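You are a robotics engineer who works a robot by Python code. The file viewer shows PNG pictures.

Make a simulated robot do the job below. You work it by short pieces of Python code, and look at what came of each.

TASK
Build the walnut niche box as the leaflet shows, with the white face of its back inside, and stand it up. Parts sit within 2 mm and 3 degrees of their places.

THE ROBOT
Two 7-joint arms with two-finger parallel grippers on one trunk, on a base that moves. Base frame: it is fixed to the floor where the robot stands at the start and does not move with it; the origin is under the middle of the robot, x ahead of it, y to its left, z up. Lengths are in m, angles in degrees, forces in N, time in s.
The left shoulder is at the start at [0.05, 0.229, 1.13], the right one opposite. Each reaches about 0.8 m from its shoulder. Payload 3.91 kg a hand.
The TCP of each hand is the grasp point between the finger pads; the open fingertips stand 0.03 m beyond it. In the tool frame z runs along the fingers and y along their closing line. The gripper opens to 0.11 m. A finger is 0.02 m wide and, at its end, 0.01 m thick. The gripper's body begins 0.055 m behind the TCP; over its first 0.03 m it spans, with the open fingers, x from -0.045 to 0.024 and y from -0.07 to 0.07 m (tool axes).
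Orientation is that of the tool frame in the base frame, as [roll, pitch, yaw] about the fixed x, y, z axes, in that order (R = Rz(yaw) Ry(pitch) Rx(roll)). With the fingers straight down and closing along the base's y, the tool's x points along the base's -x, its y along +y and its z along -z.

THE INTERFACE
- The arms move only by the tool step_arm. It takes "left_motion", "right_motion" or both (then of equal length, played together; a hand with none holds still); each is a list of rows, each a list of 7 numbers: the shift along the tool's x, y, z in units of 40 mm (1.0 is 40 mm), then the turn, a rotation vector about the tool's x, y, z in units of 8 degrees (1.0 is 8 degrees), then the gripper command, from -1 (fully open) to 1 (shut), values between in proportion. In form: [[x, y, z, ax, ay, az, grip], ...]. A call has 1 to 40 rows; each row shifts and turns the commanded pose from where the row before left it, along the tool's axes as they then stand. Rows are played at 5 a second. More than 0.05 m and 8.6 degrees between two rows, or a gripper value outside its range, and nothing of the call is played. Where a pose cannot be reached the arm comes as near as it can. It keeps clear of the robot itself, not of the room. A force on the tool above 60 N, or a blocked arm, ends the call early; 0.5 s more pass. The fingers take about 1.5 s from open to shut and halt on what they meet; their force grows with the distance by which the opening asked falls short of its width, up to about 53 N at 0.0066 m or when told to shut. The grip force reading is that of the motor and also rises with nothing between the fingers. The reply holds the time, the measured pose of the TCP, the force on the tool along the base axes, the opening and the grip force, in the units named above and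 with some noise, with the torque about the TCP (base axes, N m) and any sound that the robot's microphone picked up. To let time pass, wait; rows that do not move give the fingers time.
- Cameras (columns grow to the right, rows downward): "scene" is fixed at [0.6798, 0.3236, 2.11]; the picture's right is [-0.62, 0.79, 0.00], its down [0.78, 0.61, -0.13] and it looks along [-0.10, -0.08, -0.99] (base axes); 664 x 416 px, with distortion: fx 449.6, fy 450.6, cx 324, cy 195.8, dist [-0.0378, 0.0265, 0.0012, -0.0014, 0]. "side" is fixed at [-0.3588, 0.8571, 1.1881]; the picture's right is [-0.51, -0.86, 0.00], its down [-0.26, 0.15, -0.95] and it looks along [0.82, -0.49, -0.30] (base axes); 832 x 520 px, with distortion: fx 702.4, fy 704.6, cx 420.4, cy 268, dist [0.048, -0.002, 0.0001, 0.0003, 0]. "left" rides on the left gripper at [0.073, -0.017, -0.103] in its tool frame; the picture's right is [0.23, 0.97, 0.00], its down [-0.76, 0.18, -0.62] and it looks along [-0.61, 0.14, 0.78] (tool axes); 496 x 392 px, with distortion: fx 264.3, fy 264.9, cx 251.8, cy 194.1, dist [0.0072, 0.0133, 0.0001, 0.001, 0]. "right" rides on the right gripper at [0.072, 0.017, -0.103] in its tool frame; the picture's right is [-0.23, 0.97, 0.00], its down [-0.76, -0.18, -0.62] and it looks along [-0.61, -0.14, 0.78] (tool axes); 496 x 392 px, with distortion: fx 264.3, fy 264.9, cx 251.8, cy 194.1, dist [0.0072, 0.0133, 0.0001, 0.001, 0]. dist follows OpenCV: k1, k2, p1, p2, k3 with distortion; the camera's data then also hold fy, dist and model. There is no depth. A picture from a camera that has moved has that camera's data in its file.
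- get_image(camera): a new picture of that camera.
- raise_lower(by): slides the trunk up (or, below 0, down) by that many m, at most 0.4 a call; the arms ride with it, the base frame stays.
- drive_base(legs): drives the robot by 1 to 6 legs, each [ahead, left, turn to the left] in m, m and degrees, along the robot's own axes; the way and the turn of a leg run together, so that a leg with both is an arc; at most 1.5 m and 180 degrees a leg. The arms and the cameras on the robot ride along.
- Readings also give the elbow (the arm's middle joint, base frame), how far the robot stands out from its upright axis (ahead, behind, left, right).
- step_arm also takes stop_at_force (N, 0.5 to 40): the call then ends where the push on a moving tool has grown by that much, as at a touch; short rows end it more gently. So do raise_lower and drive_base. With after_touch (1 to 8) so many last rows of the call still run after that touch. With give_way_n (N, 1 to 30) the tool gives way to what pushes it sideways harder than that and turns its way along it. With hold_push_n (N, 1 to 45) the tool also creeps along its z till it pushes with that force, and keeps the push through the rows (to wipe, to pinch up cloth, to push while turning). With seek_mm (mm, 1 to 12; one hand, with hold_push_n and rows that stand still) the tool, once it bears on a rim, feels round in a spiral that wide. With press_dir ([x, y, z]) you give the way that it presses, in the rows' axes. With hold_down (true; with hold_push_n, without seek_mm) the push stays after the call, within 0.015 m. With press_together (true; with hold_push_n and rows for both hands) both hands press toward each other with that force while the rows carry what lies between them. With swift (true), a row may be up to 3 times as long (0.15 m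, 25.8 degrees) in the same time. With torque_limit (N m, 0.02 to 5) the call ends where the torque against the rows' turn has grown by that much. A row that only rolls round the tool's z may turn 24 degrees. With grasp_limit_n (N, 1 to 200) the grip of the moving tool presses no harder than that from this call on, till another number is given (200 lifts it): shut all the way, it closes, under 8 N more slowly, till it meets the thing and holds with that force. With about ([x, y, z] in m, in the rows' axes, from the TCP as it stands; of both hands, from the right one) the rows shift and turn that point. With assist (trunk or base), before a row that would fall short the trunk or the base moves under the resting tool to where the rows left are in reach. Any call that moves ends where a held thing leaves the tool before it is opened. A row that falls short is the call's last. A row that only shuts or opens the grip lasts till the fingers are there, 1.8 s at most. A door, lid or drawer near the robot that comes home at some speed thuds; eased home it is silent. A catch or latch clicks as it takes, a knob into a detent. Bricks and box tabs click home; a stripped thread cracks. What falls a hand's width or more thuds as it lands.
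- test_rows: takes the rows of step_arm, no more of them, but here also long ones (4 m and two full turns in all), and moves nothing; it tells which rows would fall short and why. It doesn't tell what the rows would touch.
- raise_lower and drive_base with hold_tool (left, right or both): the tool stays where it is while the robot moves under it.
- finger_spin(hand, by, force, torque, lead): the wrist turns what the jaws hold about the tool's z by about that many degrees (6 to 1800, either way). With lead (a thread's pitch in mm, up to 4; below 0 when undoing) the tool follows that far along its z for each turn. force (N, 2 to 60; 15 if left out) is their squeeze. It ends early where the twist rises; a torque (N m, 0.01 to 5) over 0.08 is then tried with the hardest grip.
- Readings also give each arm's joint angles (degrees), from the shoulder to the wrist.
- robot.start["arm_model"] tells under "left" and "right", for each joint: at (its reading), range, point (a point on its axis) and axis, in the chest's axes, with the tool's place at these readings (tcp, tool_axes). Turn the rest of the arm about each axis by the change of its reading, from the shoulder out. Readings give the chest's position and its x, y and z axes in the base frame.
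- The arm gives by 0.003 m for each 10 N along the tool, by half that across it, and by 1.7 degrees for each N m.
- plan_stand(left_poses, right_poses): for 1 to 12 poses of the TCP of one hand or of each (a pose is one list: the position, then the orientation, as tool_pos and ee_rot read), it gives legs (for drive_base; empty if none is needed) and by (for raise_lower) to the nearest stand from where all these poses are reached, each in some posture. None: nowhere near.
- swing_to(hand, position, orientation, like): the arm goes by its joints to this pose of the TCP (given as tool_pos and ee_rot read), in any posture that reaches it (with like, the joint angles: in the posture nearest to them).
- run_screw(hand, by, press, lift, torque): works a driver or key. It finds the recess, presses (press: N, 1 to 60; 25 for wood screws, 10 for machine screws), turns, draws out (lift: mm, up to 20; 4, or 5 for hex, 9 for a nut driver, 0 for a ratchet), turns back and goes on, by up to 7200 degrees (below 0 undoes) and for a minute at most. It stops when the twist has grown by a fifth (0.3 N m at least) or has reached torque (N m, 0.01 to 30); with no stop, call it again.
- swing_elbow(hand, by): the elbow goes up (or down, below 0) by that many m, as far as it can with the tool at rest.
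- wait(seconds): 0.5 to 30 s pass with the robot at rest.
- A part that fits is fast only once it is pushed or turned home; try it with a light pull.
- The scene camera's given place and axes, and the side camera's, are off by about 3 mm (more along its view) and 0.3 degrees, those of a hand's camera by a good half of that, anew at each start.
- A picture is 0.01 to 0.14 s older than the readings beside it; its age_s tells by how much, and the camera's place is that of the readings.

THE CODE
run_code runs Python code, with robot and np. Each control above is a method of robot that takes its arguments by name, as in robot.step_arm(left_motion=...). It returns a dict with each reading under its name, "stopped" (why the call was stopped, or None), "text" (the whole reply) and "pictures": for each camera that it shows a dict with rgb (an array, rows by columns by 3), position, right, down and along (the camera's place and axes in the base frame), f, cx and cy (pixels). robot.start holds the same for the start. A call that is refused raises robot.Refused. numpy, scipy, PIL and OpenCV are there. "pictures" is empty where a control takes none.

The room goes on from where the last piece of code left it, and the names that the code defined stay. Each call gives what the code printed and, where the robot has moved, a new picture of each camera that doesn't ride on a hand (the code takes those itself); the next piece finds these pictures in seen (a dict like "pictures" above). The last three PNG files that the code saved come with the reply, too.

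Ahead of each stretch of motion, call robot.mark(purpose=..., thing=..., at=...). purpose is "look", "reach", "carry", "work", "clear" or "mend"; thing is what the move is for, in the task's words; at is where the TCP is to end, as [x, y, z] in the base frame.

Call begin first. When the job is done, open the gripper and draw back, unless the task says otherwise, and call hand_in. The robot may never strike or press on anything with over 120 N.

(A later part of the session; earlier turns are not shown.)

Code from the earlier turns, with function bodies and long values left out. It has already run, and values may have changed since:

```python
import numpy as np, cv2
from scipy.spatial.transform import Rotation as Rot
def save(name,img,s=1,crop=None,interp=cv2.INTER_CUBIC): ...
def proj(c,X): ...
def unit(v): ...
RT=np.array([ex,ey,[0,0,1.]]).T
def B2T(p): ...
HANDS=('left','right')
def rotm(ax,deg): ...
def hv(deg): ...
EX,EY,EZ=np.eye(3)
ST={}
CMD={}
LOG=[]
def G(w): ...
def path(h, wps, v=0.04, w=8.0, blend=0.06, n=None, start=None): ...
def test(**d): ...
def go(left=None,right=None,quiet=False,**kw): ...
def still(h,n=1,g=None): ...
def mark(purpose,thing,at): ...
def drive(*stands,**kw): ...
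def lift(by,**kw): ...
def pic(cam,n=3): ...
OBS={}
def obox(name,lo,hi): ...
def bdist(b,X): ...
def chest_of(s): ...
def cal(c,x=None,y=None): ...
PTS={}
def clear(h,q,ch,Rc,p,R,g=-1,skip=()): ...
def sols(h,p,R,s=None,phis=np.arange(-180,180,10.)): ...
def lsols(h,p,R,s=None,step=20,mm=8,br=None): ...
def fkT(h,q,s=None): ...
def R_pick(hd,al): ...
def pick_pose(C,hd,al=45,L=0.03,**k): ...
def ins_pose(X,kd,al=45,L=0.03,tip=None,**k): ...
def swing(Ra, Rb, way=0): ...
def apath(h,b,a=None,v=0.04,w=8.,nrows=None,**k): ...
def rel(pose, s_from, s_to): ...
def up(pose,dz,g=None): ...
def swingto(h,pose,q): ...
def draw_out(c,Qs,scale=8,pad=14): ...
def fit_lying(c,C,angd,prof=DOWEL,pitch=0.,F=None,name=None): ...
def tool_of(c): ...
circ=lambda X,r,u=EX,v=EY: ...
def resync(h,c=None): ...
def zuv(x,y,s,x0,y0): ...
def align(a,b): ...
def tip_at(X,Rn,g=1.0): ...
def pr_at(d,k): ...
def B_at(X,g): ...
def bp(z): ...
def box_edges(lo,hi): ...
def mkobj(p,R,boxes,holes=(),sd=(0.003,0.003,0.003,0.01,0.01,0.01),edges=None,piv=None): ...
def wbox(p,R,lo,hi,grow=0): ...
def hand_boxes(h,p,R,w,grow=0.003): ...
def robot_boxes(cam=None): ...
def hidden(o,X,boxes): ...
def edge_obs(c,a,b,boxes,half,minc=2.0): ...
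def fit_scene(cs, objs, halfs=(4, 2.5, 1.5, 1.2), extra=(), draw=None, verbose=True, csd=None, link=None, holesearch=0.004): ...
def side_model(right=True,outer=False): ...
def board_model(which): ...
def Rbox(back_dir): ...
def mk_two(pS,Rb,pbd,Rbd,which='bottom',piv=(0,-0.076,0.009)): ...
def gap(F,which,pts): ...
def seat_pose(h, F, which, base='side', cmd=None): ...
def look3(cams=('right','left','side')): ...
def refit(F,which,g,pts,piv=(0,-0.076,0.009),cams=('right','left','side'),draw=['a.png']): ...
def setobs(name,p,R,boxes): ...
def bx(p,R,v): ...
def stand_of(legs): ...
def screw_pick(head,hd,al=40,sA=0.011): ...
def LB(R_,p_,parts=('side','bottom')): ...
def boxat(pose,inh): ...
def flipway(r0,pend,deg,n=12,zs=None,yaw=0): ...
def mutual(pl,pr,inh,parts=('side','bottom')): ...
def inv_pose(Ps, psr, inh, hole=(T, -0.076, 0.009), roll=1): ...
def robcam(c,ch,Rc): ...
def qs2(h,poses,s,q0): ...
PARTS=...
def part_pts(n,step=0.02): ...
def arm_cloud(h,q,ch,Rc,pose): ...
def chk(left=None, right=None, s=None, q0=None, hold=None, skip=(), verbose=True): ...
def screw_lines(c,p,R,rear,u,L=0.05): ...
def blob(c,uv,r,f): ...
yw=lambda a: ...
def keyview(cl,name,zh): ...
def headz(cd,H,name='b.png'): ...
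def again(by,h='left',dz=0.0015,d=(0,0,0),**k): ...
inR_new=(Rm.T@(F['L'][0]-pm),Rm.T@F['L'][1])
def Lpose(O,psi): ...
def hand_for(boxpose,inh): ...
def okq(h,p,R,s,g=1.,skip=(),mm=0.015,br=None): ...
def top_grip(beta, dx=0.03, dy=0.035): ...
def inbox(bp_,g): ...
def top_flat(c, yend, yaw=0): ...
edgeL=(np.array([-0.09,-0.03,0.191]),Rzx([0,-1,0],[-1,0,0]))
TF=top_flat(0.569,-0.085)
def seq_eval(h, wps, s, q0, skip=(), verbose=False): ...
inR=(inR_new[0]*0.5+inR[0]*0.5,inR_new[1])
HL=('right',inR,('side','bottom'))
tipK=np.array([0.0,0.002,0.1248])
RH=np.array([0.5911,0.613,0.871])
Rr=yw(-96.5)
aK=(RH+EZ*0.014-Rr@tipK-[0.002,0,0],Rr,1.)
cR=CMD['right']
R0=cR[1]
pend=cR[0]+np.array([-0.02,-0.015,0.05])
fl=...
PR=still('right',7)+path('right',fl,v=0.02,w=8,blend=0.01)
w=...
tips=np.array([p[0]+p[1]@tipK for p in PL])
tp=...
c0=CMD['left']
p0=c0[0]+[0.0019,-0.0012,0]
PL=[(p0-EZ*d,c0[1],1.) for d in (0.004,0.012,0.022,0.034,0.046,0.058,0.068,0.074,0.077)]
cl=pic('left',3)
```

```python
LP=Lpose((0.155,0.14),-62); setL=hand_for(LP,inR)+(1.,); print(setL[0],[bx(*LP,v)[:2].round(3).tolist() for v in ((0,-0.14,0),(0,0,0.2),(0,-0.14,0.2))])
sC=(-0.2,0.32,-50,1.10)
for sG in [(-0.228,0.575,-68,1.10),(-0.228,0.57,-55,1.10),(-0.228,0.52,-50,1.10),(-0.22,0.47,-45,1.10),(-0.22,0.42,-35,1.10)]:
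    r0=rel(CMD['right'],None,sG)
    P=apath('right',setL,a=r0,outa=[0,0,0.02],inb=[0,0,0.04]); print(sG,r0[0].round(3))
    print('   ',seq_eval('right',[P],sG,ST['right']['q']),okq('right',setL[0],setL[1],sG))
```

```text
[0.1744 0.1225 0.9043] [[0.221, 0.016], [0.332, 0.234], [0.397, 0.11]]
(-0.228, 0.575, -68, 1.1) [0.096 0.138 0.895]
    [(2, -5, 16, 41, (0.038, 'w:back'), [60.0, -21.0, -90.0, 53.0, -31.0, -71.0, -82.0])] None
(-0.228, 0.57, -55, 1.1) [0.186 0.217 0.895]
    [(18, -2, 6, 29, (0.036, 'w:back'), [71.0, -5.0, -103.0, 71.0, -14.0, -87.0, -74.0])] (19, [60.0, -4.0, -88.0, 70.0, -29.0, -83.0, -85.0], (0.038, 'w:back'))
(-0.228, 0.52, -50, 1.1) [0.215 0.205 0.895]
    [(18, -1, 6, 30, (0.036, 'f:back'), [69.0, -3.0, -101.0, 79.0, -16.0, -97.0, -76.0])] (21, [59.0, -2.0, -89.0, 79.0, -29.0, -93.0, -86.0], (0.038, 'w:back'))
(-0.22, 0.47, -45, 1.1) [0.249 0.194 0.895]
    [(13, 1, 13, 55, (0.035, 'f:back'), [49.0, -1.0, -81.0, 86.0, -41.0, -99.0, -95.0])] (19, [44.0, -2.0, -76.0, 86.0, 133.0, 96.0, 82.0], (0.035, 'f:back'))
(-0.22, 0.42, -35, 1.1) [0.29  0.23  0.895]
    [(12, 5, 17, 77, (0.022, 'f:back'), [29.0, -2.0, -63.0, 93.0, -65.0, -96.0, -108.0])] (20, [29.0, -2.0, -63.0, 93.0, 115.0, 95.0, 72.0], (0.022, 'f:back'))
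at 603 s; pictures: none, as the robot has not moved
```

```python
sG=(-0.228,0.55,-53,1.10); LP=Lpose((0.153,0.138),-60); setL=hand_for(LP,inR)+(1.,)
c0=CMD['left']; go1=G(0.089)
Rp=R_pick(-62,40); fR,A=swing(c0[1],Rp,0)
o0=(c0[0]+[0,0.001,0],c0[1],go1)
w=[(c0[0]+EZ*0.09,c0[1],go1),(np.array([0.57,0.56,1.13]),fR(0.3),G(0.06)),(np.array([0.52,0.36,1.25]),fR(0.75),G(0.03)),(np.array([0.44,0.2,1.29]),Rp,G(0.03))]
PL=[o0]*2+path('left',w,start=o0,blend=0.06,v=0.04)
cR=CMD['right']; PR=still('right',8)+path('right',[(cR[0]+EZ*0.05,cR[1],1.)],n=len(PL)-8)
q=chk(left=PL,right=PR,hold=HL)
for s in ((-0.228,0.56,-60,1.23),sG,sC):
    chk(left=[rel(PL[-1],None,s)],right=[rel(PR[-1],None,s)],s=s,q0=q,hold=HL)
test(left=PL,right=PR)
```

```text
left n 19 err 0.0000 margin 18 jump 11 j2max 92 q [ 109.   60.  -79.   68. -101.   80.   13.] el [0.3  0.56 1.29]
  right n 19 err 0.0000 margin 20 jump 5 j2max 5 q [ 69.   5. -96.  94. -24. -68. -83.] el [-0.32  0.17  1.11]
   {'l-arm': (0.033, ('wrist', 'drivers', 1)), 'l-hand': (0.021, ('hand', 'drivers', 0)), 'l-finger': (0.001, ('finger', 'sill', 1)), 'r-arm': (0.158, ('wrist', 'back', 0)), 'r-hand': (0.16, ('hand', 'back', 0)), 'r-finger': (0.195, ('finger', 'back', 7)), 'l-r': (0.264, ('upper', 'wrist', 18)), 'load-table': (0.12, ('side', 'table', 7)), 'load-obs': (0.101, ('side', 'back', 0)), 'load-trunk': (0.344, ('side', 0)), 'load-l': (0.237, ('bottom', 'hand', 18)), 'load-r': (0.06, ('bottom', 'wrist', 0))}
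  left n 1 err 0.0000 margin 35 jump 0 j2max 60 q [ 110.   60.  -80.   68. -101.   80.   13.] el [0.3  0.62 1.29]
  right n 1 err 0.0000 margin 28 jump 1 j2max 5 q [ 68.   5. -95.  94. -25. -67. -84.] el [-0.26  0.15  1.11]
   {'l-arm': (0.196, ('upper', 'leaflet', 0)), 'l-hand': (0.227, ('hand', 'window', 0)), 'l-finger': (0.235, ('finger', 'leaflet', 0)), 'r-arm': (0.206, ('wrist', 'back', 0)), 'r-hand': (0.211, ('hand', 'back', 0)), 'r-finger': (0.245, ('finger', 'back', 0)), 'l-r': (0.264, ('upper', 'wrist', 0)), 'load-table': (0.171, ('side', 'table', 0)), 'load-obs': (0.138, ('side', 'leaflet', 0)), 'load-trunk': (0.344, ('side', 0)), 'load-l': (0.237, ('bottom', 'hand', 0)), 'load-r': (0.06, ('bottom', 'wrist', 0))}
  left n 1 err 0.0000 margin 35 jump 0 j2max 60 q [ 110.   60.  -80.   68. -101.   80.   13.] el [0.29 0.67 1.16]
  right n 1 err 0.0000 margin 28 jump 1 j2max 5 q [ 68.   5. -95.  94. -25. -67. -84.] el [-0.21  0.14  0.98]
   {'l-arm': (0.104, ('upper', 'leaflet', 0)), 'l-hand': (0.105, ('hand', 'leaflet', 0)), 'l-finger': (0.104, ('finger', 'leaflet', 0)), 'r-arm': (0.076, ('fore', 'back', 0)), 'r-hand': (0.081, ('hand', 'back', 0)), 'r-finger': (0.115, ('finger', 'back', 0)), 'l-r': (0.264, ('upper', 'wrist', 0)), 'load-table': (0.041, ('side', 'table', 0)), 'load-obs': (0.022, ('side', 'back', 0)), 'load-trunk': (0.344, ('side', 0)), 'load-l': (0.237, ('bottom', 'hand', 0)), 'load-r': (0.06, ('bottom', 'wrist', 0))}
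  left n 1 err 0.0000 margin 35 jump 0 j2max 60 q [ 110.   60.  -80.   68. -101.   80.   13.] el [0.31 0.47 1.16]
  right n 1 err 0.0000 margin 28 jump 1 j2max 5 q [ 68.   5. -95.  94. -25. -67. -84.] el [-0.16 -0.09  0.98]
   {'l-arm': (0.109, ('upper', 'leaflet', 0)), 'l-hand': (0.172, ('hand', 'window', 0)), 'l-finger': (0.172, ('finger', 'window', 0)), 'r-arm': (0.084, ('fore', 's2', 0)), 'r-hand': (0.1, ('hand', 'table', 0)), 'r-finger': (0.134, ('finger', 'table', 0)), 'l-r': (0.264, ('upper', 'wrist', 0)), 'load-table': (0.041, ('side', 'table', 0)), 'load-obs': (0.026, ('side', 'rail', 0)), 'load-trunk': (0.344, ('side', 0)), 'load-l': (0.237, ('bottom', 'hand', 0)), 'load-r': (0.06, ('bottom', 'wrist', 0))}
test(19 rows): every row is in reach
at 603 s; pictures: scene, side
```

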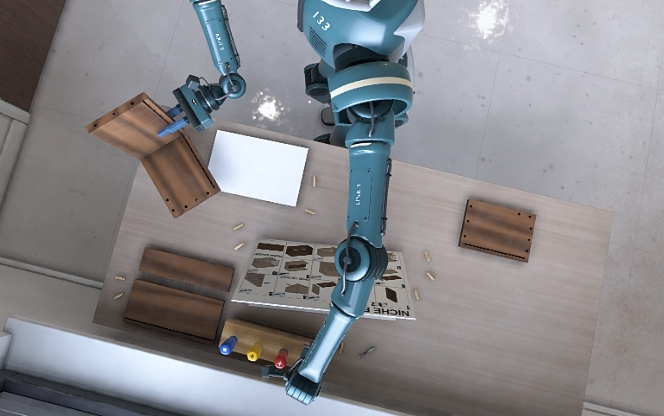

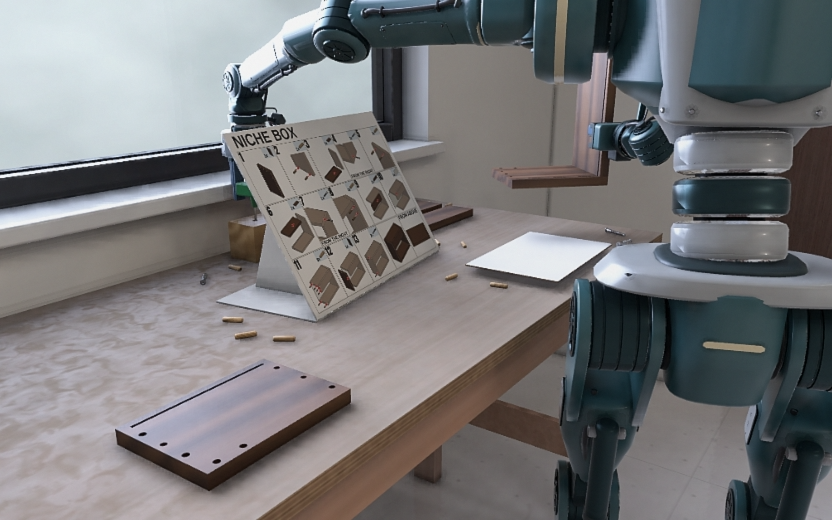

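```python
obox('sill',[0.659,-0.16,0.9],[1.0,2.0,0.935])
mark('clear','hex key',PL[-1][0])
go(left=PL,right=PR)
def ride_fix():
    # take the noise of the chest reading out of the commanded poses, from the hands' own readings
    for h in HANDS: CMD[h]=(0.4*CMD[h][0]+0.6*ST[h]['p'],Rot.from_matrix([CMD[h][1],ST[h]['R']]).mean().as_matrix(),CMD[h][2])
mark('carry','right side with bottom',setL[0])
drive(sG[:3]); lift(1.10-ST['chest'][2]); ride_fix()
PR=apath('right',up(setL,0.012),outa=[0,0,0.0],inb=[0,0,0.025],v=0.025)
chk(right=PR,hold=HL)
if test(right=PR):
    go(right=PR+[PR[-1]]*2)
```

```text
t 607.4 stopped None chest [-0.2277  0.5737  1.2236] head -68.2 {"left joints allow a turn about the tool's z of": [180.0, -150.0], "right joints allow a turn about the tool's z of": [240.0, -140.0], 'stops so far': 1}
  left p [0.4399 0.1986 1.2889] z [ 0.299 -0.566 -0.768] x [ 0.362 -0.678  0.64 ] err mm [-0.1 -1.4 -1.1] deg [ 0.1  0.2 -0. ]
     F [-0.6  0.8 -0.2] M [-0.01 -0.02 -0.02] w 0.0298 gf 0.1 q [119.  60. -94.  67. -94.  76.  14.] el [0.298 0.568 1.307]
  right p [0.0939 0.1385 1.0741] z [ 0.711 -0.703 -0.003] x [-0.001 -0.005  1.   ] err mm [-1.1  1.1 -0.1] deg [ 0.3 -0.1  0.1]
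     F [ 0.1  0.  -7.4] M [ 0.04  0.48 -0.03] w 0.0176 gf 53.2 q [  93.   -3. -121.   94.   -8.  -75.  -58.] el [-0.278  0.168  1.229]
t 608.8 stopped None chest [-0.2271  0.55    1.2247] head -53.1 {'stops so far': 1}
  left p [0.5135 0.3638 1.2882] z [ 0.436 -0.471 -0.767] x [ 0.524 -0.56   0.641] err mm [-1.4  0.7 -3.1] deg [-0.   0.2 -0.1]
     F [-0.3  0.1 -0.4] M [ 0.   -0.04 -0.01] w 0.0298 gf 0.0 q [119.  60. -94.  67. -94.  76.  14.] el [0.283 0.681 1.305]
  right p [0.1949 0.2134 1.074 ] z [ 0.871 -0.49   0.002] x [-0.002  0.     1.   ] err mm [-3.3  0.6 -1.4] deg [-0.  -0.1  0.3]
     F [-0.3 -0.1 -8.6] M [-0.11  0.46  0.03] w 0.0176 gf 52.9 q [  93.   -3. -121.   95.   -9.  -76.  -58.] el [-0.172  0.145  1.226]
t 610.9 stopped None chest [-0.2271  0.5498  1.1007] head -53.1 {'stops so far': 1}
  left p [0.5124 0.3632 1.1645] z [ 0.436 -0.471 -0.767] x [ 0.524 -0.56   0.641] err mm [-2.5  0.  -2.6] deg [-0.   0.2 -0.1]
     F [-0.1  0.4  0.7] M [ 0.    0.   -0.01] w 0.0298 gf 0.0 q [118.  60. -93.  68. -94.  76.  14.] el [0.288 0.683 1.18 ]
  right p [0.1971 0.2151 0.9487] z [ 0.87  -0.494  0.003] x [-0.003  0.     1.   ] err mm [-1.1  2.3 -2.6] deg [-0.  -0.2  0. ]
     F [ 0.4 -0.6 -7.3] M [-0.05  0.49  0.01] w 0.0176 gf 53.7 q [  93.   -3. -121.   94.   -9.  -76.  -57.] el [-0.169  0.145  1.103]
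  left n 6 err 0.0000 margin 38 jump 1 j2max 60 q [118.  60. -92.  68. -95.  77.  14.] el [0.28 0.68 1.18]
  right n 6 err 0.0000 margin 21 jump 5 j2max -1 q [  74.   -2. -105.   78.  -12.  -91.  -74.] el [-0.18  0.16  1.01]
   {'l-arm': (0.117, ('upper', 'leaflet', 0)), 'l-hand': (0.109, ('hand', 'leaflet', 0)), 'l-finger': (0.106, ('finger', 'leaflet', 0)), 'r-arm': (0.05, ('wrist', 'back', 5)), 'r-hand': (0.054, ('hand', 'back', 5)), 'r-finger': (0.092, ('finger', 'back', 5)), 'l-r': (0.258, ('upper', 'fore', 0)), 'load-table': (0.012, ('side', 'table', 5)), 'load-obs': (0.015, ('side', 'back', 3)), 'load-trunk': (0.346, ('bottom', 0)), 'load-l': (0.25, ('bottom', 'hand', 0)), 'load-r': (0.06, ('bottom', 'wrist', 0))}
test(6 rows): every row is in reach
t 612.6 stopped None chest [-0.227   0.5497  1.1007] head -53.1 {'left_mean force': [-0.14, 0.19, -0.33], 'right_mean force': [-0.11, -0.11, -7.4], "right joints allow a turn about the tool's z of": [280.0, -130.0], 'stops so far': 1}
  right p [0.172  0.1195 0.9151] z [ 0.502 -0.865 -0.024] x [ 0.014 -0.02   1.   ] err mm [-1.1 -1.7 -1.2] deg [ 0.4 -0.1  0.3]
     F [-1.  -1.1 -6.5] M [0.21 0.49 0.  ] w 0.0176 gf 52.9 q [  84.   -6. -118.   78.    2.  -91.  -62.] el [-0.16   0.161  1.06 ]
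at 613 s; pictures: scene, side
```

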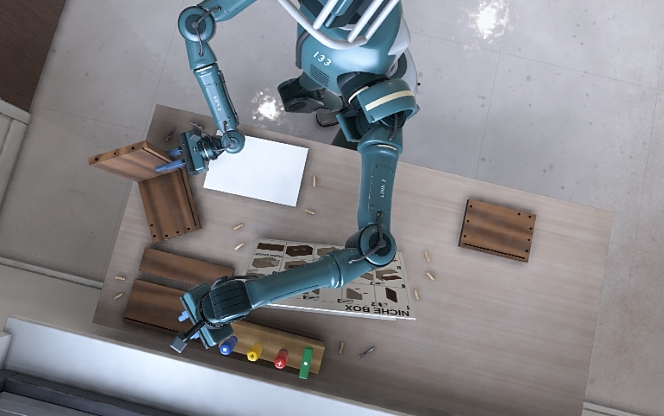

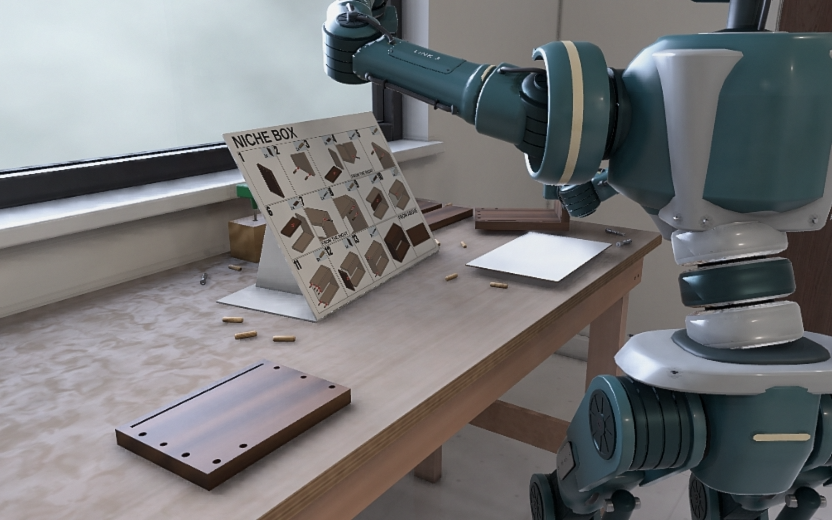

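```python
c0=CMD['right']; PRd=[(c0[0]-EZ*d,c0[1],1.) for d in (0.004,0.008,0.011,0.0135,0.0135,0.0135)]
go(right=PRd)
sT=(-0.25,0.2,20,0.98)
if ST['raw']['right_mean force'][2]>-4.5:
    c0=CMD['right']; zt=c0[1][:,2]; g5=G(0.045)
    Rpk=inbox(TF,top_grip(40))[1]
    park=rel((np.array([0.22,-0.19,0.86]),Rpk,G(0.06)),sT,None); print(park[0],park[1].round(2))
    fR,A=swing(c0[1],park[1],0)
    o0=(c0[0]+EZ*0.002,c0[1],g5)
    w=[(c0[0]-zt*0.085+EZ*0.01,c0[1],g5),(np.array([0.0,0.15,0.96]),fR(0.2)),(np.array([-0.2,0.04,0.98]),fR(0.65)),park]
    PR=[o0]*2+path('right',w,start=o0,blend=0.05,v=0.04)
    setobs('L',*LP,[PARTS['side'],PARTS['bottom']])
    chk(right=PR); print([round(clear('right',ST['right']['q'],*chest_of(None),p[0],p[1],p[2])['finger'][0],3) for p in PR]); test(right=PR)
```

```text
t 614.0 stopped None chest [-0.2277  0.5506  1.0995] head -53.1 {'left_mean force': [-0.14, -0.1, -0.11], 'right_mean force': [-0.89, 0.11, 1.39], "right joints allow a turn about the tool's z of": [280.0, -130.0], 'stops so far': 1}
  right p [0.1715 0.1196 0.9052] z [ 0.499 -0.867 -0.005] x [ 0.001 -0.005  1.   ] err mm [-1.6 -1.6  2.4] deg [-0.4 -0.9  0.1]
     F [-1.3  0.9  2.7] M [0.14 0.16 0.05] w 0.0176 gf 53.4 q [  82.   -7. -119.   76.    0.  -91.  -61.] el [-0.157  0.164  1.052]
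[-0.4638 -0.0127  0.9796] [[-0.55  0.    0.84]
 [-0.84 -0.   -0.55]
 [ 0.   -1.    0.  ]]
  left n 22 err 0.0000 margin 38 jump 1 j2max 60 q [118.  60. -92.  67. -95.  77.  13.] el [0.28 0.68 1.18]
  right n 22 err 0.0166 margin 2 jump 24 j2max 122 q [  15.  122.  -82.  108. -111.  -74.  112.] el [-0.62  0.24  1.24]
   {'l-arm': (0.118, ('upper', 'leaflet', 21)), 'l-hand': (0.109, ('hand', 'leaflet', 0)), 'l-finger': (0.106, ('finger', 'leaflet', 0)), 'r-arm': (0.038, ('wrist', 'back', 0)), 'r-hand': (0.03, ('hand', 'L1', 1)), 'r-finger': (0.013, ('finger', 'L1', 3)), 'l-r': (0.234, ('upper', 'wrist', 5))}
[0.013, 0.013, 0.013, 0.013, 0.028, 0.04, 0.061, 0.091, 0.124, 0.148, 0.162, 0.179, 0.2, 0.224, 0.25, 0.278, 0.308, 0.34, 0.372, 0.405, 0.439, 0.455]
test(22 rows): every row is in reach
at 614 s; pictures: scene, side
```

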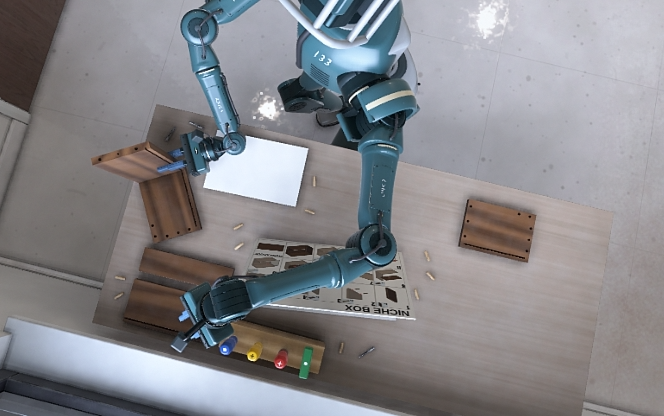

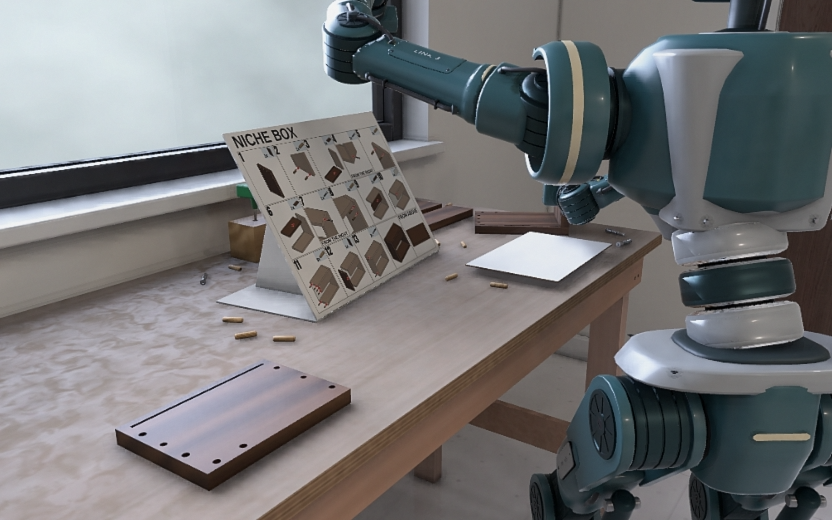

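```python
def upright_path(pk,pl,way=0):
    # from the flat pick to above the dowels
    fR,A=swing(pk[1],pl[1],way)
    return [(pk[0]+EZ*0.03,pk[1],1.),(pk[0]+np.array([-0.02,0,0.16]),fR(0.25),1.),(0.5*(pk[0]+pl[0])+np.array([0.02,0,0.2]),fR(0.7),1.),up(pl,0.05,1.)]
for beta in (30,45):
  g=top_grip(beta); pk=inbox(TF,g)+(G(0.05),); pl=inbox(LP,g)+(1.,)
  for pp,yawp in (((0.36,-0.2,0.88),0),((0.4,-0.2,0.88),-25)):
    parkT=(np.array(pp),rotm(EZ,yawp)@pk[1],G(0.06)); park=rel(parkT,sT,None); fR,A=swing(c0[1],park[1],0)
    for fa,fb in ((0.2,0.65),(0.0,0.3)):
        w=[(c0[0]-zt*0.085+EZ*0.01,c0[1],g5),(np.array([0.03,0.09,0.97]),fR(fa)),(np.array([-0.17,-0.08,1.0]),fR(fb)),park]
        PR=path('right',w,start=o0,blend=0.05,v=0.04); o=seq_eval('right',[PR],None,ST['right']['q'],skip=('L','L1'))
        print(beta,pp,fa,o)
        if o:
            pre=(pk[0]-pk[1][:,2]*0.09,pk[1],pk[2])
            o2=seq_eval('right',[path('right',[pre,pk],start=parkT)],sT,np.array(o[0][5]),skip=('top',)); print('     ',o2)
            if o2:
                sT2=sT[:3]+(1.12,); pk2=up(pk,0.14,1.)
                print('     ',seq_eval('right',[apath('right',up(pl,0.04),a=pk2,outa=[0,0,0.06],inb=[0.03,0,0.06])],sT2,np.array(o2[0][5]),skip=('top',)))
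```

```text
30 (0.36, -0.2, 0.88) 0.2 [(10, 108, 25, 253, (0.041, 'w:back'), [30.0, 108.0, -67.0, 93.0, -114.0, -43.0, 122.0])]
      [(30, 105, 10, 55, (0.063, 'w:table'), [60.0, 64.0, -76.0, 61.0, -133.0, -23.0, 126.0])]
      None
30 (0.36, -0.2, 0.88) 0.0 [(10, 107, 28, 279, (0.041, 'w:back'), [35.0, 107.0, -71.0, 93.0, -116.0, -42.0, 123.0])]
      [(32, 105, 9, 50, (0.063, 'w:table'), [60.0, 64.0, -78.0, 61.0, -132.0, -23.0, 125.0])]
      None
30 (0.4, -0.2, 0.88) 0.2 [(10, 104, 16, 201, (0.041, 'w:back'), [24.0, 104.0, -56.0, 103.0, -55.0, -36.0, 67.0])]
      [(29, 101, 23, 94, (0.063, 'w:table'), [59.0, 64.0, -76.0, 61.0, -133.0, -23.0, 126.0])]
      None
30 (0.4, -0.2, 0.88) 0.0 [(10, 102, 16, 217, (0.041, 'w:back'), [40.0, 102.0, -68.0, 103.0, -54.0, -32.0, 62.0])]
      [(35, 100, 18, 83, (0.063, 'w:table'), [62.0, 64.0, -81.0, 61.0, -129.0, -24.0, 124.0])]
      None
45 (0.36, -0.2, 0.88) 0.2 [(10, 104, 34, 273, (0.041, 'w:back'), [15.0, 104.0, -54.0, 79.0, -132.0, -59.0, 140.0])]
      [(10, 101, 30, 116, (0.091, 'w:table'), [79.0, 56.0, -116.0, 41.0, -132.0, -50.0, 144.0])]
      None
45 (0.36, -0.2, 0.88) 0.0 [(10, 105, 40, 299, (0.041, 'w:back'), [18.0, 104.0, -56.0, 79.0, -133.0, -59.0, 140.0])]
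      [(11, 101, 29, 113, (0.091, 'w:table'), [79.0, 56.0, -116.0, 41.0, -132.0, -50.0, 144.0])]
      None
45 (0.4, -0.2, 0.88) 0.2 [(10, 103, 22, 238, (0.041, 'w:back'), [34.0, 103.0, -64.0, 93.0, -98.0, -31.0, 106.0])]
      [(18, 99, 25, 100, (0.091, 'w:table'), [79.0, 56.0, -115.0, 41.0, -133.0, -50.0, 145.0])]
      None
45 (0.4, -0.2, 0.88) 0.0 [(10, 102, 25, 262, (0.041, 'w:back'), [41.0, 102.0, -70.0, 93.0, -100.0, -30.0, 107.0])]
      [(18, 99, 22, 93, (0.091, 'w:table'), [79.0, 56.0, -115.0, 41.0, -132.0, -50.0, 145.0])]
      None
at 614 s; pictures: none, as the robot has not moved
```

```python
beta=40; gT=top_grip(beta); pk=inbox(TF,gT)+(G(0.05),); pl=inbox(LP,gT)+(1.,)
sT=(-0.24,0.24,20,0.98)
parkT=(pk[0]-pk[1][:,2]*0.09+np.array([-0.01,-0.03,0.03]),pk[1],G(0.05)); lsols('right',parkT[0],parkT[1],sT,step=15,br=(0,2))
back=(c0[0]-zt*0.08+np.array([-0.03,-0.005,0.03]),c0[1],G(0.05))
PR=[o0]*2+path('right',[(c0[0]-zt*0.065+EZ*0.008,c0[1],G(0.05)),back],start=o0,blend=0.03,v=0.03)
q=chk(right=PR)
```

```text
[  95.   82. -127.   62. -137.  -50.  143.] phi -105.0 br 0.0 m 20 el [ 0.05 -0.22  0.97] (0.127, 'u:table')
    [  39.   82.  -58.   62. -156.  -46.  152.] phi -90.0 br 0.0 m 8 el [ 0.03 -0.23  0.94] (0.119, 'u:table')
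    [  23.   40.   38.   62.   97.  -69. -163.] phi 0.0 br 0.0 m 9 el [ 0.06 -0.12  0.78] (0.01, 'u:table')
    [  30.   35.   47.   62.   85.  -77. -163.] phi 15.0 br 0.0 m 9 el [ 0.08 -0.09  0.77] (-0.007, 'u:table')
    [  85.   26.  114.   62.  -13. -107.  158.] phi 120.0 br 0.0 m 8 el [ 0.19 -0.01  0.95] (-0.024, 'u:L1')
    [  92.   29.  123.   62.  -27. -104.  150.] phi 135.0 br 0.0 m 11 el [ 0.19 -0.02  0.98] (-0.011, 'u:L1')
    [  99.   34.  132.   62.  -41. -100.  143.] phi 150.0 br 0.0 m 15 el [ 0.18 -0.05  1.01] (0.012, 'u:L1')
  left n 7 err 0.0000 margin 38 jump 1 j2max 60 q [118.  60. -92.  67. -95.  77.  13.] el [0.28 0.68 1.18]
  right n 7 err 0.0000 margin 12 jump 12 j2max 4 q [  53.    4.  -86.  100.  -36. -100.  -97.] el [-0.23  0.17  0.91]
   {'l-arm': (0.118, ('upper', 'leaflet', 6)), 'l-hand': (0.109, ('hand', 'leaflet', 0)), 'l-finger': (0.106, ('finger', 'leaflet', 0)), 'r-arm': (0.038, ('wrist', 'back', 0)), 'r-hand': (0.03, ('hand', 'L1', 1)), 'r-finger': (0.013, ('finger', 'L1', 0)), 'l-r': (0.225, ('upper', 'wrist', 6))}
at 614 s; pictures: none, as the robot has not moved
```

```python
def near_q(h,p,R,s,qn):
    Q=sols(h,p,R,s,np.arange(-180,180,3.)); return Q[np.argmin((np.abs(Q[:,:7]-qn)*[1,1,1,1,1,1,0.5]).sum(1)),:7]
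def jchk(h,qa,qb,s=None,g=0.,n=14,skip=()):
    ch,Rc=chest_of(s); wc={}; P=[]
    for f_ in np.linspace(0,1,n):
        qq=np.asarray(qa)+f_*(np.asarray(qb)-np.asarray(qa)); p,R=fkT(h,qq,s); P.append(p)
        for k,v in clear(h,qq,ch,Rc,p,R,g,skip).items():
            if v[0]<wc.get(k,(9,))[0]: wc[k]=v+(round(f_,2),)
    P=np.array(P); d=unit(P[-1]-P[0]); print(' jchk',wc,'off line %.3f'%np.linalg.norm(np.cross(P-P[0],d),axis=1).max(),'zmin %.3f'%P[:,2].min()); return P
sT=(-0.245,0.22,22,0.98)
parkT=(pk[0]-pk[1][:,2]*0.075+np.array([0.0,-0.02,0.03]),pk[1],G(0.05))
qp=near_q('right',parkT[0],parkT[1],sT,np.array([70,65,-95,55,35,48,-35])); print(qp.round(0))
print(jchk('right',q['right'],qp).round(2))
pre=(pk[0]-pk[1][:,2]*0.075,pk[1],pk[2])
o2=seq_eval('right',[path('right',[pre,pk],start=parkT,v=0.02)],sT,qp,skip=('top',)); print(o2)
for zt2 in (1.08,1.14):
    sT2=sT[:3]+(zt2,); pk2=up(pk,zt2-0.98,1.); P=apath('right',up(pl,0.04),a=pk2,outa=[0,0,0.06],inb=[0.03,0,0.06])+path('right',[pl],start=up(pl,0.04))
    print(zt2,seq_eval('right',[P],sT2,np.array(o2[0][5]),skip=('top',)),okq('left',*inbox(LP,edgeL),sT2))
```

```text
[ 67.  81. -91.  63.  35.  43. -35.]
 jchk {'arm': (0.004, 'w:table', np.float64(0.31)), 'hand': (-0.021, 'h:table', np.float64(0.38)), 'finger': (-0.008, 'f:table', np.float64(0.31))} off line 0.212 zmin 0.774
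[[ 0.1   0.19  0.93]
 [ 0.11  0.14  0.9 ]
 [ 0.11  0.1   0.87]
 [ 0.09  0.05  0.83]
 [ 0.07  0.01  0.81]
 [ 0.04 -0.03  0.79]
 [ 0.   -0.07  0.78]
 [-0.04 -0.11  0.77]
 [-0.08 -0.14  0.78]
 [-0.13 -0.17  0.8 ]
 [-0.18 -0.2   0.83]
 [-0.24 -0.22  0.86]
 [-0.3  -0.23  0.91]
 [-0.37 -0.24  0.96]]
[(48, 81, 4, 19, (0.082, 'w:table'), [64.0, 66.0, -85.0, 50.0, 32.0, 40.0, -35.0])]
1.08 [(14, 70, 9, 123, (0.051, 'f:L1'), [104.0, 49.0, -98.0, 56.0, -33.0, 95.0, -85.0])] (22, [70.0, -1.0, -92.0, 57.0, 10.0, 25.0, -119.0], (0.045, 'w:back'))
1.14 [(18, 70, 8, 115, (0.062, 'f:L1'), [92.0, 51.0, -88.0, 59.0, -41.0, 92.0, -87.0])] (18, [65.0, -5.0, -94.0, 46.0, 14.0, 32.0, -126.0], (0.045, 'w:back'))
at 614 s; pictures: none, as the robot has not moved
```

```python
for qm in ([80,25,-105,70,-5,-20,-60],[85,35,-105,70,0,-20,-60],[80,30,-100,80,-10,-30,-70]):
    pm,Rm=fkT('right',np.array(qm,float)); print(qm,pm.round(3),Rm[:,2].round(2),Rm[:,0].round(2))
    fR,A=swing(c0[1],Rm,0)
    PR=[o0]*2+path('right',[(c0[0]-zt*0.07+EZ*0.012,c0[1],G(0.05)),(np.array([0.055,0.15,0.97]),fR(0.25)),(pm,Rm,G(0.05))],start=o0,blend=0.04,v=0.035)
    q=chk(right=PR); jchk('right',q['right'],qp)
```

```text
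[80, 25, -105, 70, -5, -20, -60] [ 0.134 -0.057  0.874] [ 0.84 -0.44 -0.32] [ 0.11 -0.44  0.89]
  left n 15 err 0.0000 margin 38 jump 1 j2max 60 q [118.  60. -92.  67. -95.  77.  13.] el [0.28 0.68 1.18]
  right n 15 err 0.0000 margin 12 jump 12 j2max 30 q [ 70.  26. -87.  70.   8. -20. -87.] el [-0.31  0.09  1.  ]
   {'l-arm': (0.118, ('upper', 'leaflet', 14)), 'l-hand': (0.109, ('hand', 'leaflet', 0)), 'l-finger': (0.106, ('finger', 'leaflet', 0)), 'r-arm': (0.038, ('wrist', 'back', 0)), 'r-hand': (0.03, ('hand', 'L1', 1)), 'r-finger': (0.013, ('finger', 'L1', 0)), 'l-r': (0.24, ('upper', 'fore', 5))}
 jchk {'arm': (0.064, 'w:table', np.float64(0.08)), 'hand': (0.052, 'h:table', np.float64(0.0)), 'finger': (0.069, 'f:L1', np.float64(0.0))} off line 0.071 zmin 0.862
[85, 35, -105, 70, 0, -20, -60] [ 0.056 -0.156  0.925] [ 0.75 -0.6  -0.28] [-0.03 -0.45  0.89]
  left n 17 err 0.0000 margin 38 jump 1 j2max 60 q [118.  60. -92.  67. -95.  77.  13.] el [0.28 0.68 1.18]
  right n 17 err 0.0000 margin 12 jump 9 j2max 37 q [ 71.  36. -80.  70.  15. -22. -93.] el [-0.36  0.07  1.02]
   {'l-arm': (0.118, ('upper', 'leaflet', 16)), 'l-hand': (0.109, ('hand', 'leaflet', 0)), 'l-finger': (0.106, ('finger', 'leaflet', 0)), 'r-arm': (0.038, ('wrist', 'back', 0)), 'r-hand': (0.03, ('hand', 'L1', 1)), 'r-finger': (0.013, ('finger', 'L1', 0)), 'l-r': (0.239, ('upper', 'wrist', 5))}
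 jchk {'arm': (0.133, 'w:table', np.float64(0.0)), 'hand': (0.133, 'h:table', np.float64(0.0)), 'finger': (0.168, 'f:table', np.float64(0.0))} off line 0.051 zmin 0.909
[80, 30, -100, 80, -10, -30, -70] [ 0.118 -0.054  0.922] [ 0.83 -0.52 -0.21] [ 0.1  -0.24  0.97]
  left n 15 err 0.0000 margin 38 jump 1 j2max 60 q [118.  60. -92.  67. -95.  77.  13.] el [0.28 0.68 1.18]
  right n 15 err 0.0000 margin 12 jump 11 j2max 32 q [ 69.  30. -83.  80.  -4. -29. -89.] el [-0.34  0.08  1.  ]
   {'l-arm': (0.118, ('upper', 'leaflet', 14)), 'l-hand': (0.109, ('hand', 'leaflet', 0)), 'l-finger': (0.106, ('finger', 'leaflet', 0)), 'r-arm': (0.038, ('wrist', 'back', 0)), 'r-hand': (0.03, ('hand', 'L1', 1)), 'r-finger': (0.013, ('finger', 'L1', 0)), 'l-r': (0.24, ('upper', 'fore', 5))}
 jchk {'arm': (0.093, 'w:table', np.float64(0.08)), 'hand': (0.086, 'h:table', np.float64(0.08)), 'finger': (0.081, 'f:L1', np.float64(0.0))} off line 0.078 zmin 0.880
at 614 s; pictures: none, as the robot has not moved
```

```python
pm,Rm=fkT('right',np.array([85,35,-105,70,0,-20,-60.])); fR,A=swing(c0[1],Rm,0)
PR=[o0]*2+path('right',[(c0[0]-zt*0.07+EZ*0.012,c0[1],G(0.05)),(np.array([0.055,0.15,0.97]),fR(0.25)),(pm,Rm,G(0.05))],start=o0,blend=0.04,v=0.035)
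if test(right=PR):
    mark('clear','right side with bottom',fkT('right',qp)[0])
    r=go(right=PR)
    P=jchk('right',ST['right']['q'],qp)
    if not r['stopped'] and P[:,2].min()>0.86:
        swingto('right',fkT('right',qp),qp)
        sC=(-0.2,0.32,-50,1.10)
        mark('reach','dowel',PTS['d1'])
        drive(sC[:3]); ride_fix()
```

```text
test(17 rows): every row is in reach
t 618.0 stopped None chest [-0.2269  0.5499  1.1045] head -53.1 {"right joints allow a turn about the tool's z of": [360.0, -170.0], 'stops so far': 1}
  right p [ 0.0539 -0.1591  0.925 ] z [ 0.749 -0.602 -0.278] x [-0.027 -0.447  0.894] err mm [-1.9 -3.3 -0.1] deg [-0.1 -0.1 -0. ]
     F [ 0.4 -0.1 -1.1] M [-0.01 -0.02  0.01] w 0.0494 gf 0.1 q [  89.   34. -114.   69.   -8.  -20.  -45.] el [-0.346  0.064  1.09 ]
 jchk {'arm': (0.133, 'w:table', np.float64(0.0)), 'hand': (0.133, 'h:table', np.float64(0.0)), 'finger': (0.169, 'f:table', np.float64(0.0))} off line 0.070 zmin 0.875
t 620.7 stopped None chest [-0.2293  0.5513  1.1056] head -53.1 {'stops so far': 1}
  right p [-0.3666 -0.2386  0.9625] z [ 0.818 -0.575  0.   ] x [-0.575 -0.818  0.003] err mm [-0.  -0.3 -1. ] deg [-0.2  0.1 -0. ]
     F [ 0.3 -1.3 -0.1] M [-0.04 -0.    0.02] w 0.0494 gf 0.0 q [ 60.  81. -83.  63.  33.  43. -34.] el [-0.589  0.144  1.073]
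t 625.1 stopped stopped in leg 1: the robot was blocked (the scanner: something stands in the base's way); the commanded pose is now the measured one chest [-0.2207  0.4789  1.1058] head -52.1 {'stops so far': 2, 'stopped in leg 1': "the robot was blocked (the scanner: something stands in the base's way); the commanded pose is now the measured one"}
  left p [0.5235 0.3035 1.1644] z [ 0.445 -0.462 -0.767] x [ 0.535 -0.55   0.641] err mm [-1.6  0.2 -1.3] deg [-0.   0.1  0.1]
     F [-0.3  0.3  0.3] M [-0.03  0.   -0.02] w 0.0298 gf 0.1 q [118.  60. -94.  68. -94.  76.  14.] el [0.292 0.62  1.185]
  right p [-0.3457 -0.3129  0.9637] z [ 0.827 -0.562  0.   ] x [-0.562 -0.827  0.002] err mm [-1.  0.  0.] deg [-0.1  0.1 -0.1]
     F [ 0.3  0.3 -0.4] M [-0.04  0.01  0.03] w 0.0494 gf 0.1 q [ 60.  81. -83.  63.  33.  43. -34.] el [-0.572  0.066  1.073]
at 625 s; pictures: scene, side
```

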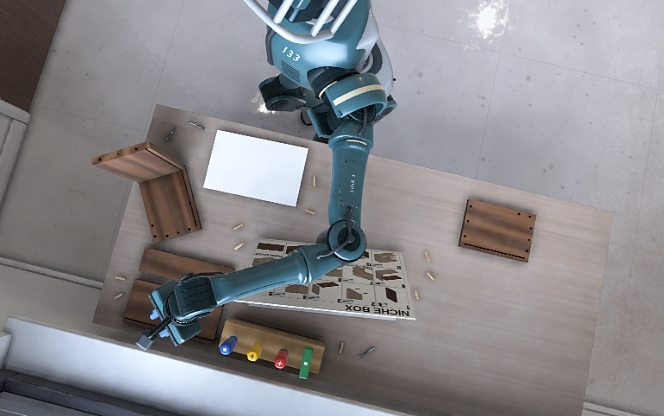

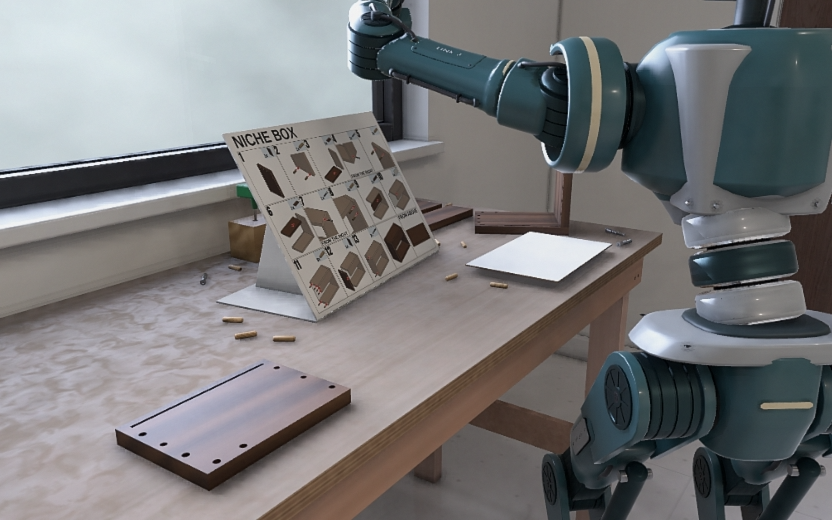

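```python
seen_=[]
for L_ in LOG:
    ch=B2T(L_['chest position']); Rc=RT.T@np.array(L_['chest axes']).T; s_=(round(ch[0],2),round(ch[1],2),round(np.degrees(np.arctan2(Rc[1,0],Rc[0,0]))))
    if not seen_ or np.abs(np.array(s_)-seen_[-1][:3]).max()>0.02: seen_.append(s_+(round(ch[2],2),))
print(np.array(seen_))
cs,cd,cl=pic('scene',5),pic('side',5),pic('left')
pe,Re=LP
Lm=mkobj(pe+[-0.0016,-0.0016,0],Re,[PARTS['side'],PARTS['bottom']],holes=[h for h in side_model()[1] if h[0][2]>0.1],piv=(0,-0.07,0.1),sd=(0.004,0.004,0.0003,0.001,0.001,0.03))
F,cc=fit_scene([cs,cd],{'L':Lm},halfs=(6,4,2.5,1.5),draw=['a.png'],csd={'scene':[0.0004]*3+[0.0002]*3,'side':[0.001]*3+[0.0004]*3})
LP=F['L']; setobs('L',*LP,[PARTS['side'],PARTS['bottom']]); H1,H3=bx(*LP,(0,-0.032,0.191)),bx(*LP,(0,-0.098,0.191)); print(LP[0],H1,H3,np.degrees(np.arctan2(-LP[1][1,1],-LP[1][0,1])))
a=pick_pose(PTS['d1'],-44,sA=0.004)+(0.9,); b=pick_pose(PTS['d2'],-87,sA=0.004)+(0.9,)
for s in [(-0.23,0.30,-54,1.105),(-0.23,0.33,-52,1.105),(-0.23,0.27,-48,1.105),(-0.23,0.3,-46,1.105)]:
    for k in (-88,-100):
        i1=ins_pose(H3,k,sA=0.004)+(0.9,); i2=ins_pose(H1,k,sA=0.004)+(0.9,)
        P=[apath('left',a,a=rel(CMD['left'],None,s),outa=[0,-0.03,0],inb=[0,0,0.1]),apath('left',i1,a=a,up=0.12),apath('left',b,a=i1,up=0.12),apath('left',i2,a=b,up=0.12)]
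        print(s,k); o=seq_eval('left',P,s,ST['left']['q'])
        for x in o or []: print('    ',x)
```

```text
[[ -0.44   0.59 -25.     1.13]
 [ -0.25  -0.02   5.     1.23]
 [ -0.22   0.5  -52.     1.23]
 [ -0.23   0.57 -68.     1.23]
 [ -0.23   0.55 -53.     1.22]
 [ -0.22   0.48 -52.     1.11]]
L moved [ 2.6 -3.4 -0. ] [ 0.03  0.02 -0.08] sd [0.5 0.5 0.3] [0.05 0.04 0.09]
 cams [('scene', [0.0, 0.1, 0.1]), ('side', [-0.4, -0.5, -0.4])]
 fits [('scene', 'L', 49, 0.4), ('side', 'L', 44, 0.7)]
[0.154  0.1332 0.8183] [0.3355 0.2008 0.8183] [0.3684 0.1435 0.8182] -60.075312688942965
(-0.23, 0.3, -54, 1.105) -88
     (42, 63, 5, 46, (0.056, 'w:rail'), [76.0, 58.0, -95.0, 64.0, -114.0, 30.0, 33.0])
     (28, 90, 7, 117, (0.047, 'f:leaflet'), [60.0, 90.0, -81.0, 105.0, -69.0, 29.0, 143.0])
     (29, 90, 10, 204, (0.044, 'f:leaflet'), [59.0, 54.0, -59.0, 48.0, -69.0, 52.0, -58.0])
     (29, 103, 11, 192, (0.04, 'f:leaflet'), [44.0, 102.0, -73.0, 114.0, -56.0, 22.0, 130.0])
(-0.23, 0.3, -54, 1.105) -100
     (42, 63, 5, 46, (0.056, 'w:rail'), [76.0, 58.0, -95.0, 64.0, -114.0, 30.0, 33.0])
     (46, 88, 6, 97, (0.032, 'f:leaflet'), [62.0, 87.0, -81.0, 96.0, -54.0, 40.0, 120.0])
     (46, 87, 10, 181, (0.039, 'f:leaflet'), [60.0, 54.0, -60.0, 48.0, -68.0, 51.0, -58.0])
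     (37, 99, 10, 172, (0.02, 'w:leaflet'), [48.0, 98.0, -75.0, 107.0, -44.0, 35.0, 110.0])
(-0.23, 0.33, -52, 1.105) -88
     (42, 59, 5, 45, (0.056, 'w:rail'), [76.0, 48.0, -94.0, 56.0, -111.0, 31.0, 30.0])
     (21, 82, 7, 126, (0.044, 'f:leaflet'), [65.0, 81.0, -83.0, 101.0, -76.0, 31.0, 151.0])
     (23, 82, 11, 212, (0.043, 'f:leaflet'), [65.0, 44.0, -61.0, 37.0, -71.0, 53.0, -60.0])
     (25, 94, 11, 209, (0.037, 'f:leaflet'), [53.0, 93.0, -76.0, 112.0, -73.0, 26.0, 147.0])
(-0.23, 0.33, -52, 1.105) -100
     (42, 59, 5, 45, (0.056, 'w:rail'), [76.0, 48.0, -94.0, 56.0, -111.0, 31.0, 30.0])
     (45, 79, 7, 103, (0.026, 'f:leaflet'), [63.0, 79.0, -79.0, 93.0, -60.0, 41.0, 126.0])
     (35, 79, 11, 189, (0.032, 'f:leaflet'), [64.0, 44.0, -61.0, 37.0, -72.0, 53.0, -60.0])
     (39, 91, 10, 185, (0.02, 'w:leaflet'), [54.0, 90.0, -75.0, 105.0, -55.0, 37.0, 122.0])
(-0.23, 0.27, -48, 1.105) -88
     (42, 60, 5, 46, (0.056, 'w:rail'), [76.0, 52.0, -94.0, 62.0, -111.0, 30.0, 28.0])
     (31, 85, 7, 118, (0.048, 'f:leaflet'), [62.0, 84.0, -80.0, 102.0, -69.0, 33.0, 141.0])
     (32, 85, 11, 204, (0.051, 'f:leaflet'), [62.0, 47.0, -60.0, 44.0, -71.0, 55.0, -61.0])
     (32, 97, 11, 196, (0.04, 'f:leaflet'), [50.0, 96.0, -75.0, 112.0, -60.0, 27.0, 131.0])
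(-0.23, 0.27, -48, 1.105) -100
     (42, 60, 5, 46, (0.056, 'w:rail'), [76.0, 52.0, -94.0, 62.0, -111.0, 30.0, 28.0])
     (48, 82, 6, 99, (0.034, 'f:leaflet'), [63.0, 81.0, -79.0, 94.0, -55.0, 43.0, 119.0])
     (42, 82, 10, 183, (0.04, 'f:leaflet'), [62.0, 47.0, -61.0, 44.0, -70.0, 54.0, -61.0])
     (39, 93, 10, 176, (0.02, 'w:leaflet'), [52.0, 93.0, -75.0, 104.0, -49.0, 40.0, 112.0])
(-0.23, 0.3, -46, 1.105) -88
     (41, 59, 5, 46, (0.056, 'w:rail'), [76.0, 43.0, -93.0, 53.0, -108.0, 31.0, 24.0])
     (25, 77, 7, 127, (0.045, 'f:leaflet'), [65.0, 76.0, -81.0, 99.0, -75.0, 35.0, 147.0])
     (26, 77, 11, 213, (0.049, 'f:leaflet'), [67.0, 36.0, -61.0, 32.0, -72.0, 56.0, -64.0])
     (29, 88, 12, 210, (0.04, 'f:leaflet'), [57.0, 88.0, -78.0, 110.0, -72.0, 31.0, 143.0])
(-0.23, 0.3, -46, 1.105) -100
     (41, 59, 5, 46, (0.056, 'w:rail'), [76.0, 43.0, -93.0, 53.0, -108.0, 31.0, 24.0])
     (47, 73, 7, 106, (0.028, 'f:leaflet'), [64.0, 73.0, -78.0, 90.0, -61.0, 45.0, 125.0])
     (30, 73, 11, 191, (0.035, 'f:leaflet'), [67.0, 36.0, -61.0, 32.0, -72.0, 56.0, -64.0])
     (35, 85, 11, 188, (0.02, 'w:leaflet'), [58.0, 85.0, -76.0, 102.0, -57.0, 41.0, 121.0])
at 625 s; pictures: a.png
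```

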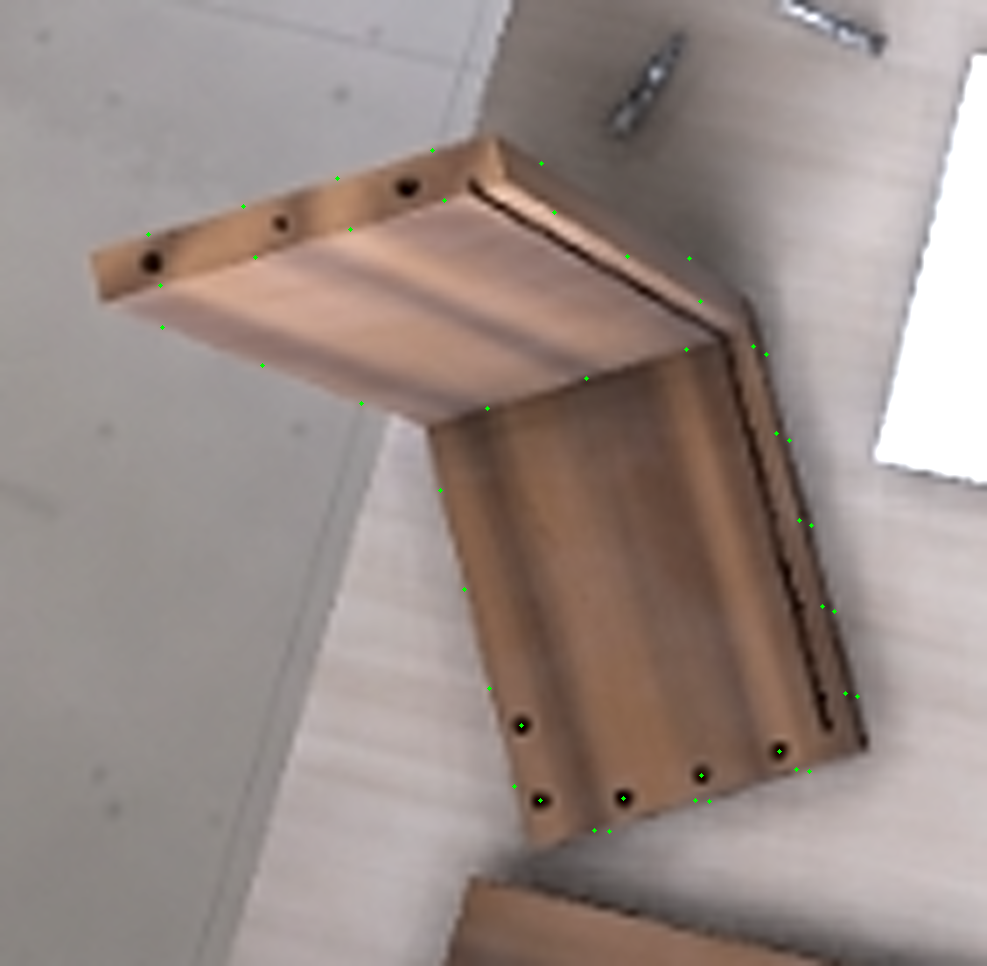

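```python
sC=(-0.234,0.275,-47,1.105)
mark('reach','dowel',PTS['d1'])
r=drive(sC[:3]); ride_fix()
if not r['stopped']:
    a=pick_pose(PTS['d1'],-44,sA=0.004)+(G(0.03),)
    look=(a[0]+EZ*0.05-hv(-44)*0.008,a[1],a[2])
    PL=apath('left',look,outa=[0,-0.03,-0.02],inb=[-0.01,0.01,0.06])
    chk(left=PL)
    if test(left=PL):
        go(left=PL+[PL[-1]]*2)
        cl=pic('left',4); c=cal(cl); C,an,sc=fit_lying(c,PTS['d1'],136,name='b.png'); print(C,an,sc,PTS['d1'],tool_of(c)[0]); save('a.png',cl['rgb'],2)
```

```text
t 627.1 stopped None chest [-0.2338  0.2759  1.1063] head -47.0 {'stops so far': 2}
  left p [0.5219 0.167  1.1644] z [ 0.486 -0.421 -0.766] x [ 0.58  -0.5    0.643] err mm [-1.8 -0.7 -1.1] deg [ 0.  -0.1 -0. ]
     F [-0.5 -0.2 -0.1] M [-0.04 -0.02 -0.03] w 0.0298 gf 0.1 q [118.  60. -94.  68. -94.  76.  14.] el [0.262 0.465 1.183]
  right p [-0.2884 -0.5229  0.9635] z [ 0.876 -0.483  0.   ] x [-0.483 -0.876  0.   ] err mm [-1.2  1.  -1.1] deg [ 0.1 -0.   0.1]
     F [-0.   0.7 -0.4] M [ 0.03 -0.    0.  ] w 0.0494 gf 0.2 q [ 60.  81. -83.  63.  33.  43. -34.] el [-0.545 -0.168  1.075]
  left n 9 err 0.0000 margin 42 jump 5 j2max 61 q [  82.   53.  -94.   65. -109.   36.   27.] el [0.28 0.41 1.08]
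  right n 9 err 0.0000 margin 61 jump 1 j2max 81 q [ 60.  81. -82.  63.  32.  43. -34.] el [-0.55 -0.17  1.07]
   {'l-arm': (0.085, ('fore', 'leaflet', 8)), 'l-hand': (0.068, ('hand', 'top', 8)), 'l-finger': (0.032, ('finger', 'top', 8)), 'r-arm': (0.413, ('upper', 'table', 0)), 'r-hand': (0.568, ('hand', 'table', 0)), 'r-finger': (0.595, ('finger', 'table', 8)), 'l-r': (0.328, ('upper', 'upper', 8))}
test(9 rows): every row is in reach
t 630.2 stopped None chest [-0.2335  0.2746  1.0987] head -47.0 {'left_mean force': [0.3, -0.13, 0.03], 'right_mean force': [0.0, -0.05, 0.1], "left joints allow a turn about the tool's z of": [200.0, -150.0], 'stops so far': 2}
  left p [0.5399 0.0734 0.8781] z [ 0.51  -0.488 -0.708] x [ 0.51  -0.492  0.706] err mm [ 1.2  0.7 -0.7] deg [ 0.2 -0.   0.2]
     F [-0.   0.7 -0.4] M [0.03 0.02 0.01] w 0.0298 gf 0.0 q [  86.   53. -101.   66. -106.   34.   28.] el [0.282 0.411 1.081]
[0.5642 0.0484 0.8042] 137.18737609172726 5.835391044616699 [0.5625 0.0497 0.8042] [0.5407 0.0739 0.8782]
at 630 s; pictures: scene, side, b.png, a.png
```

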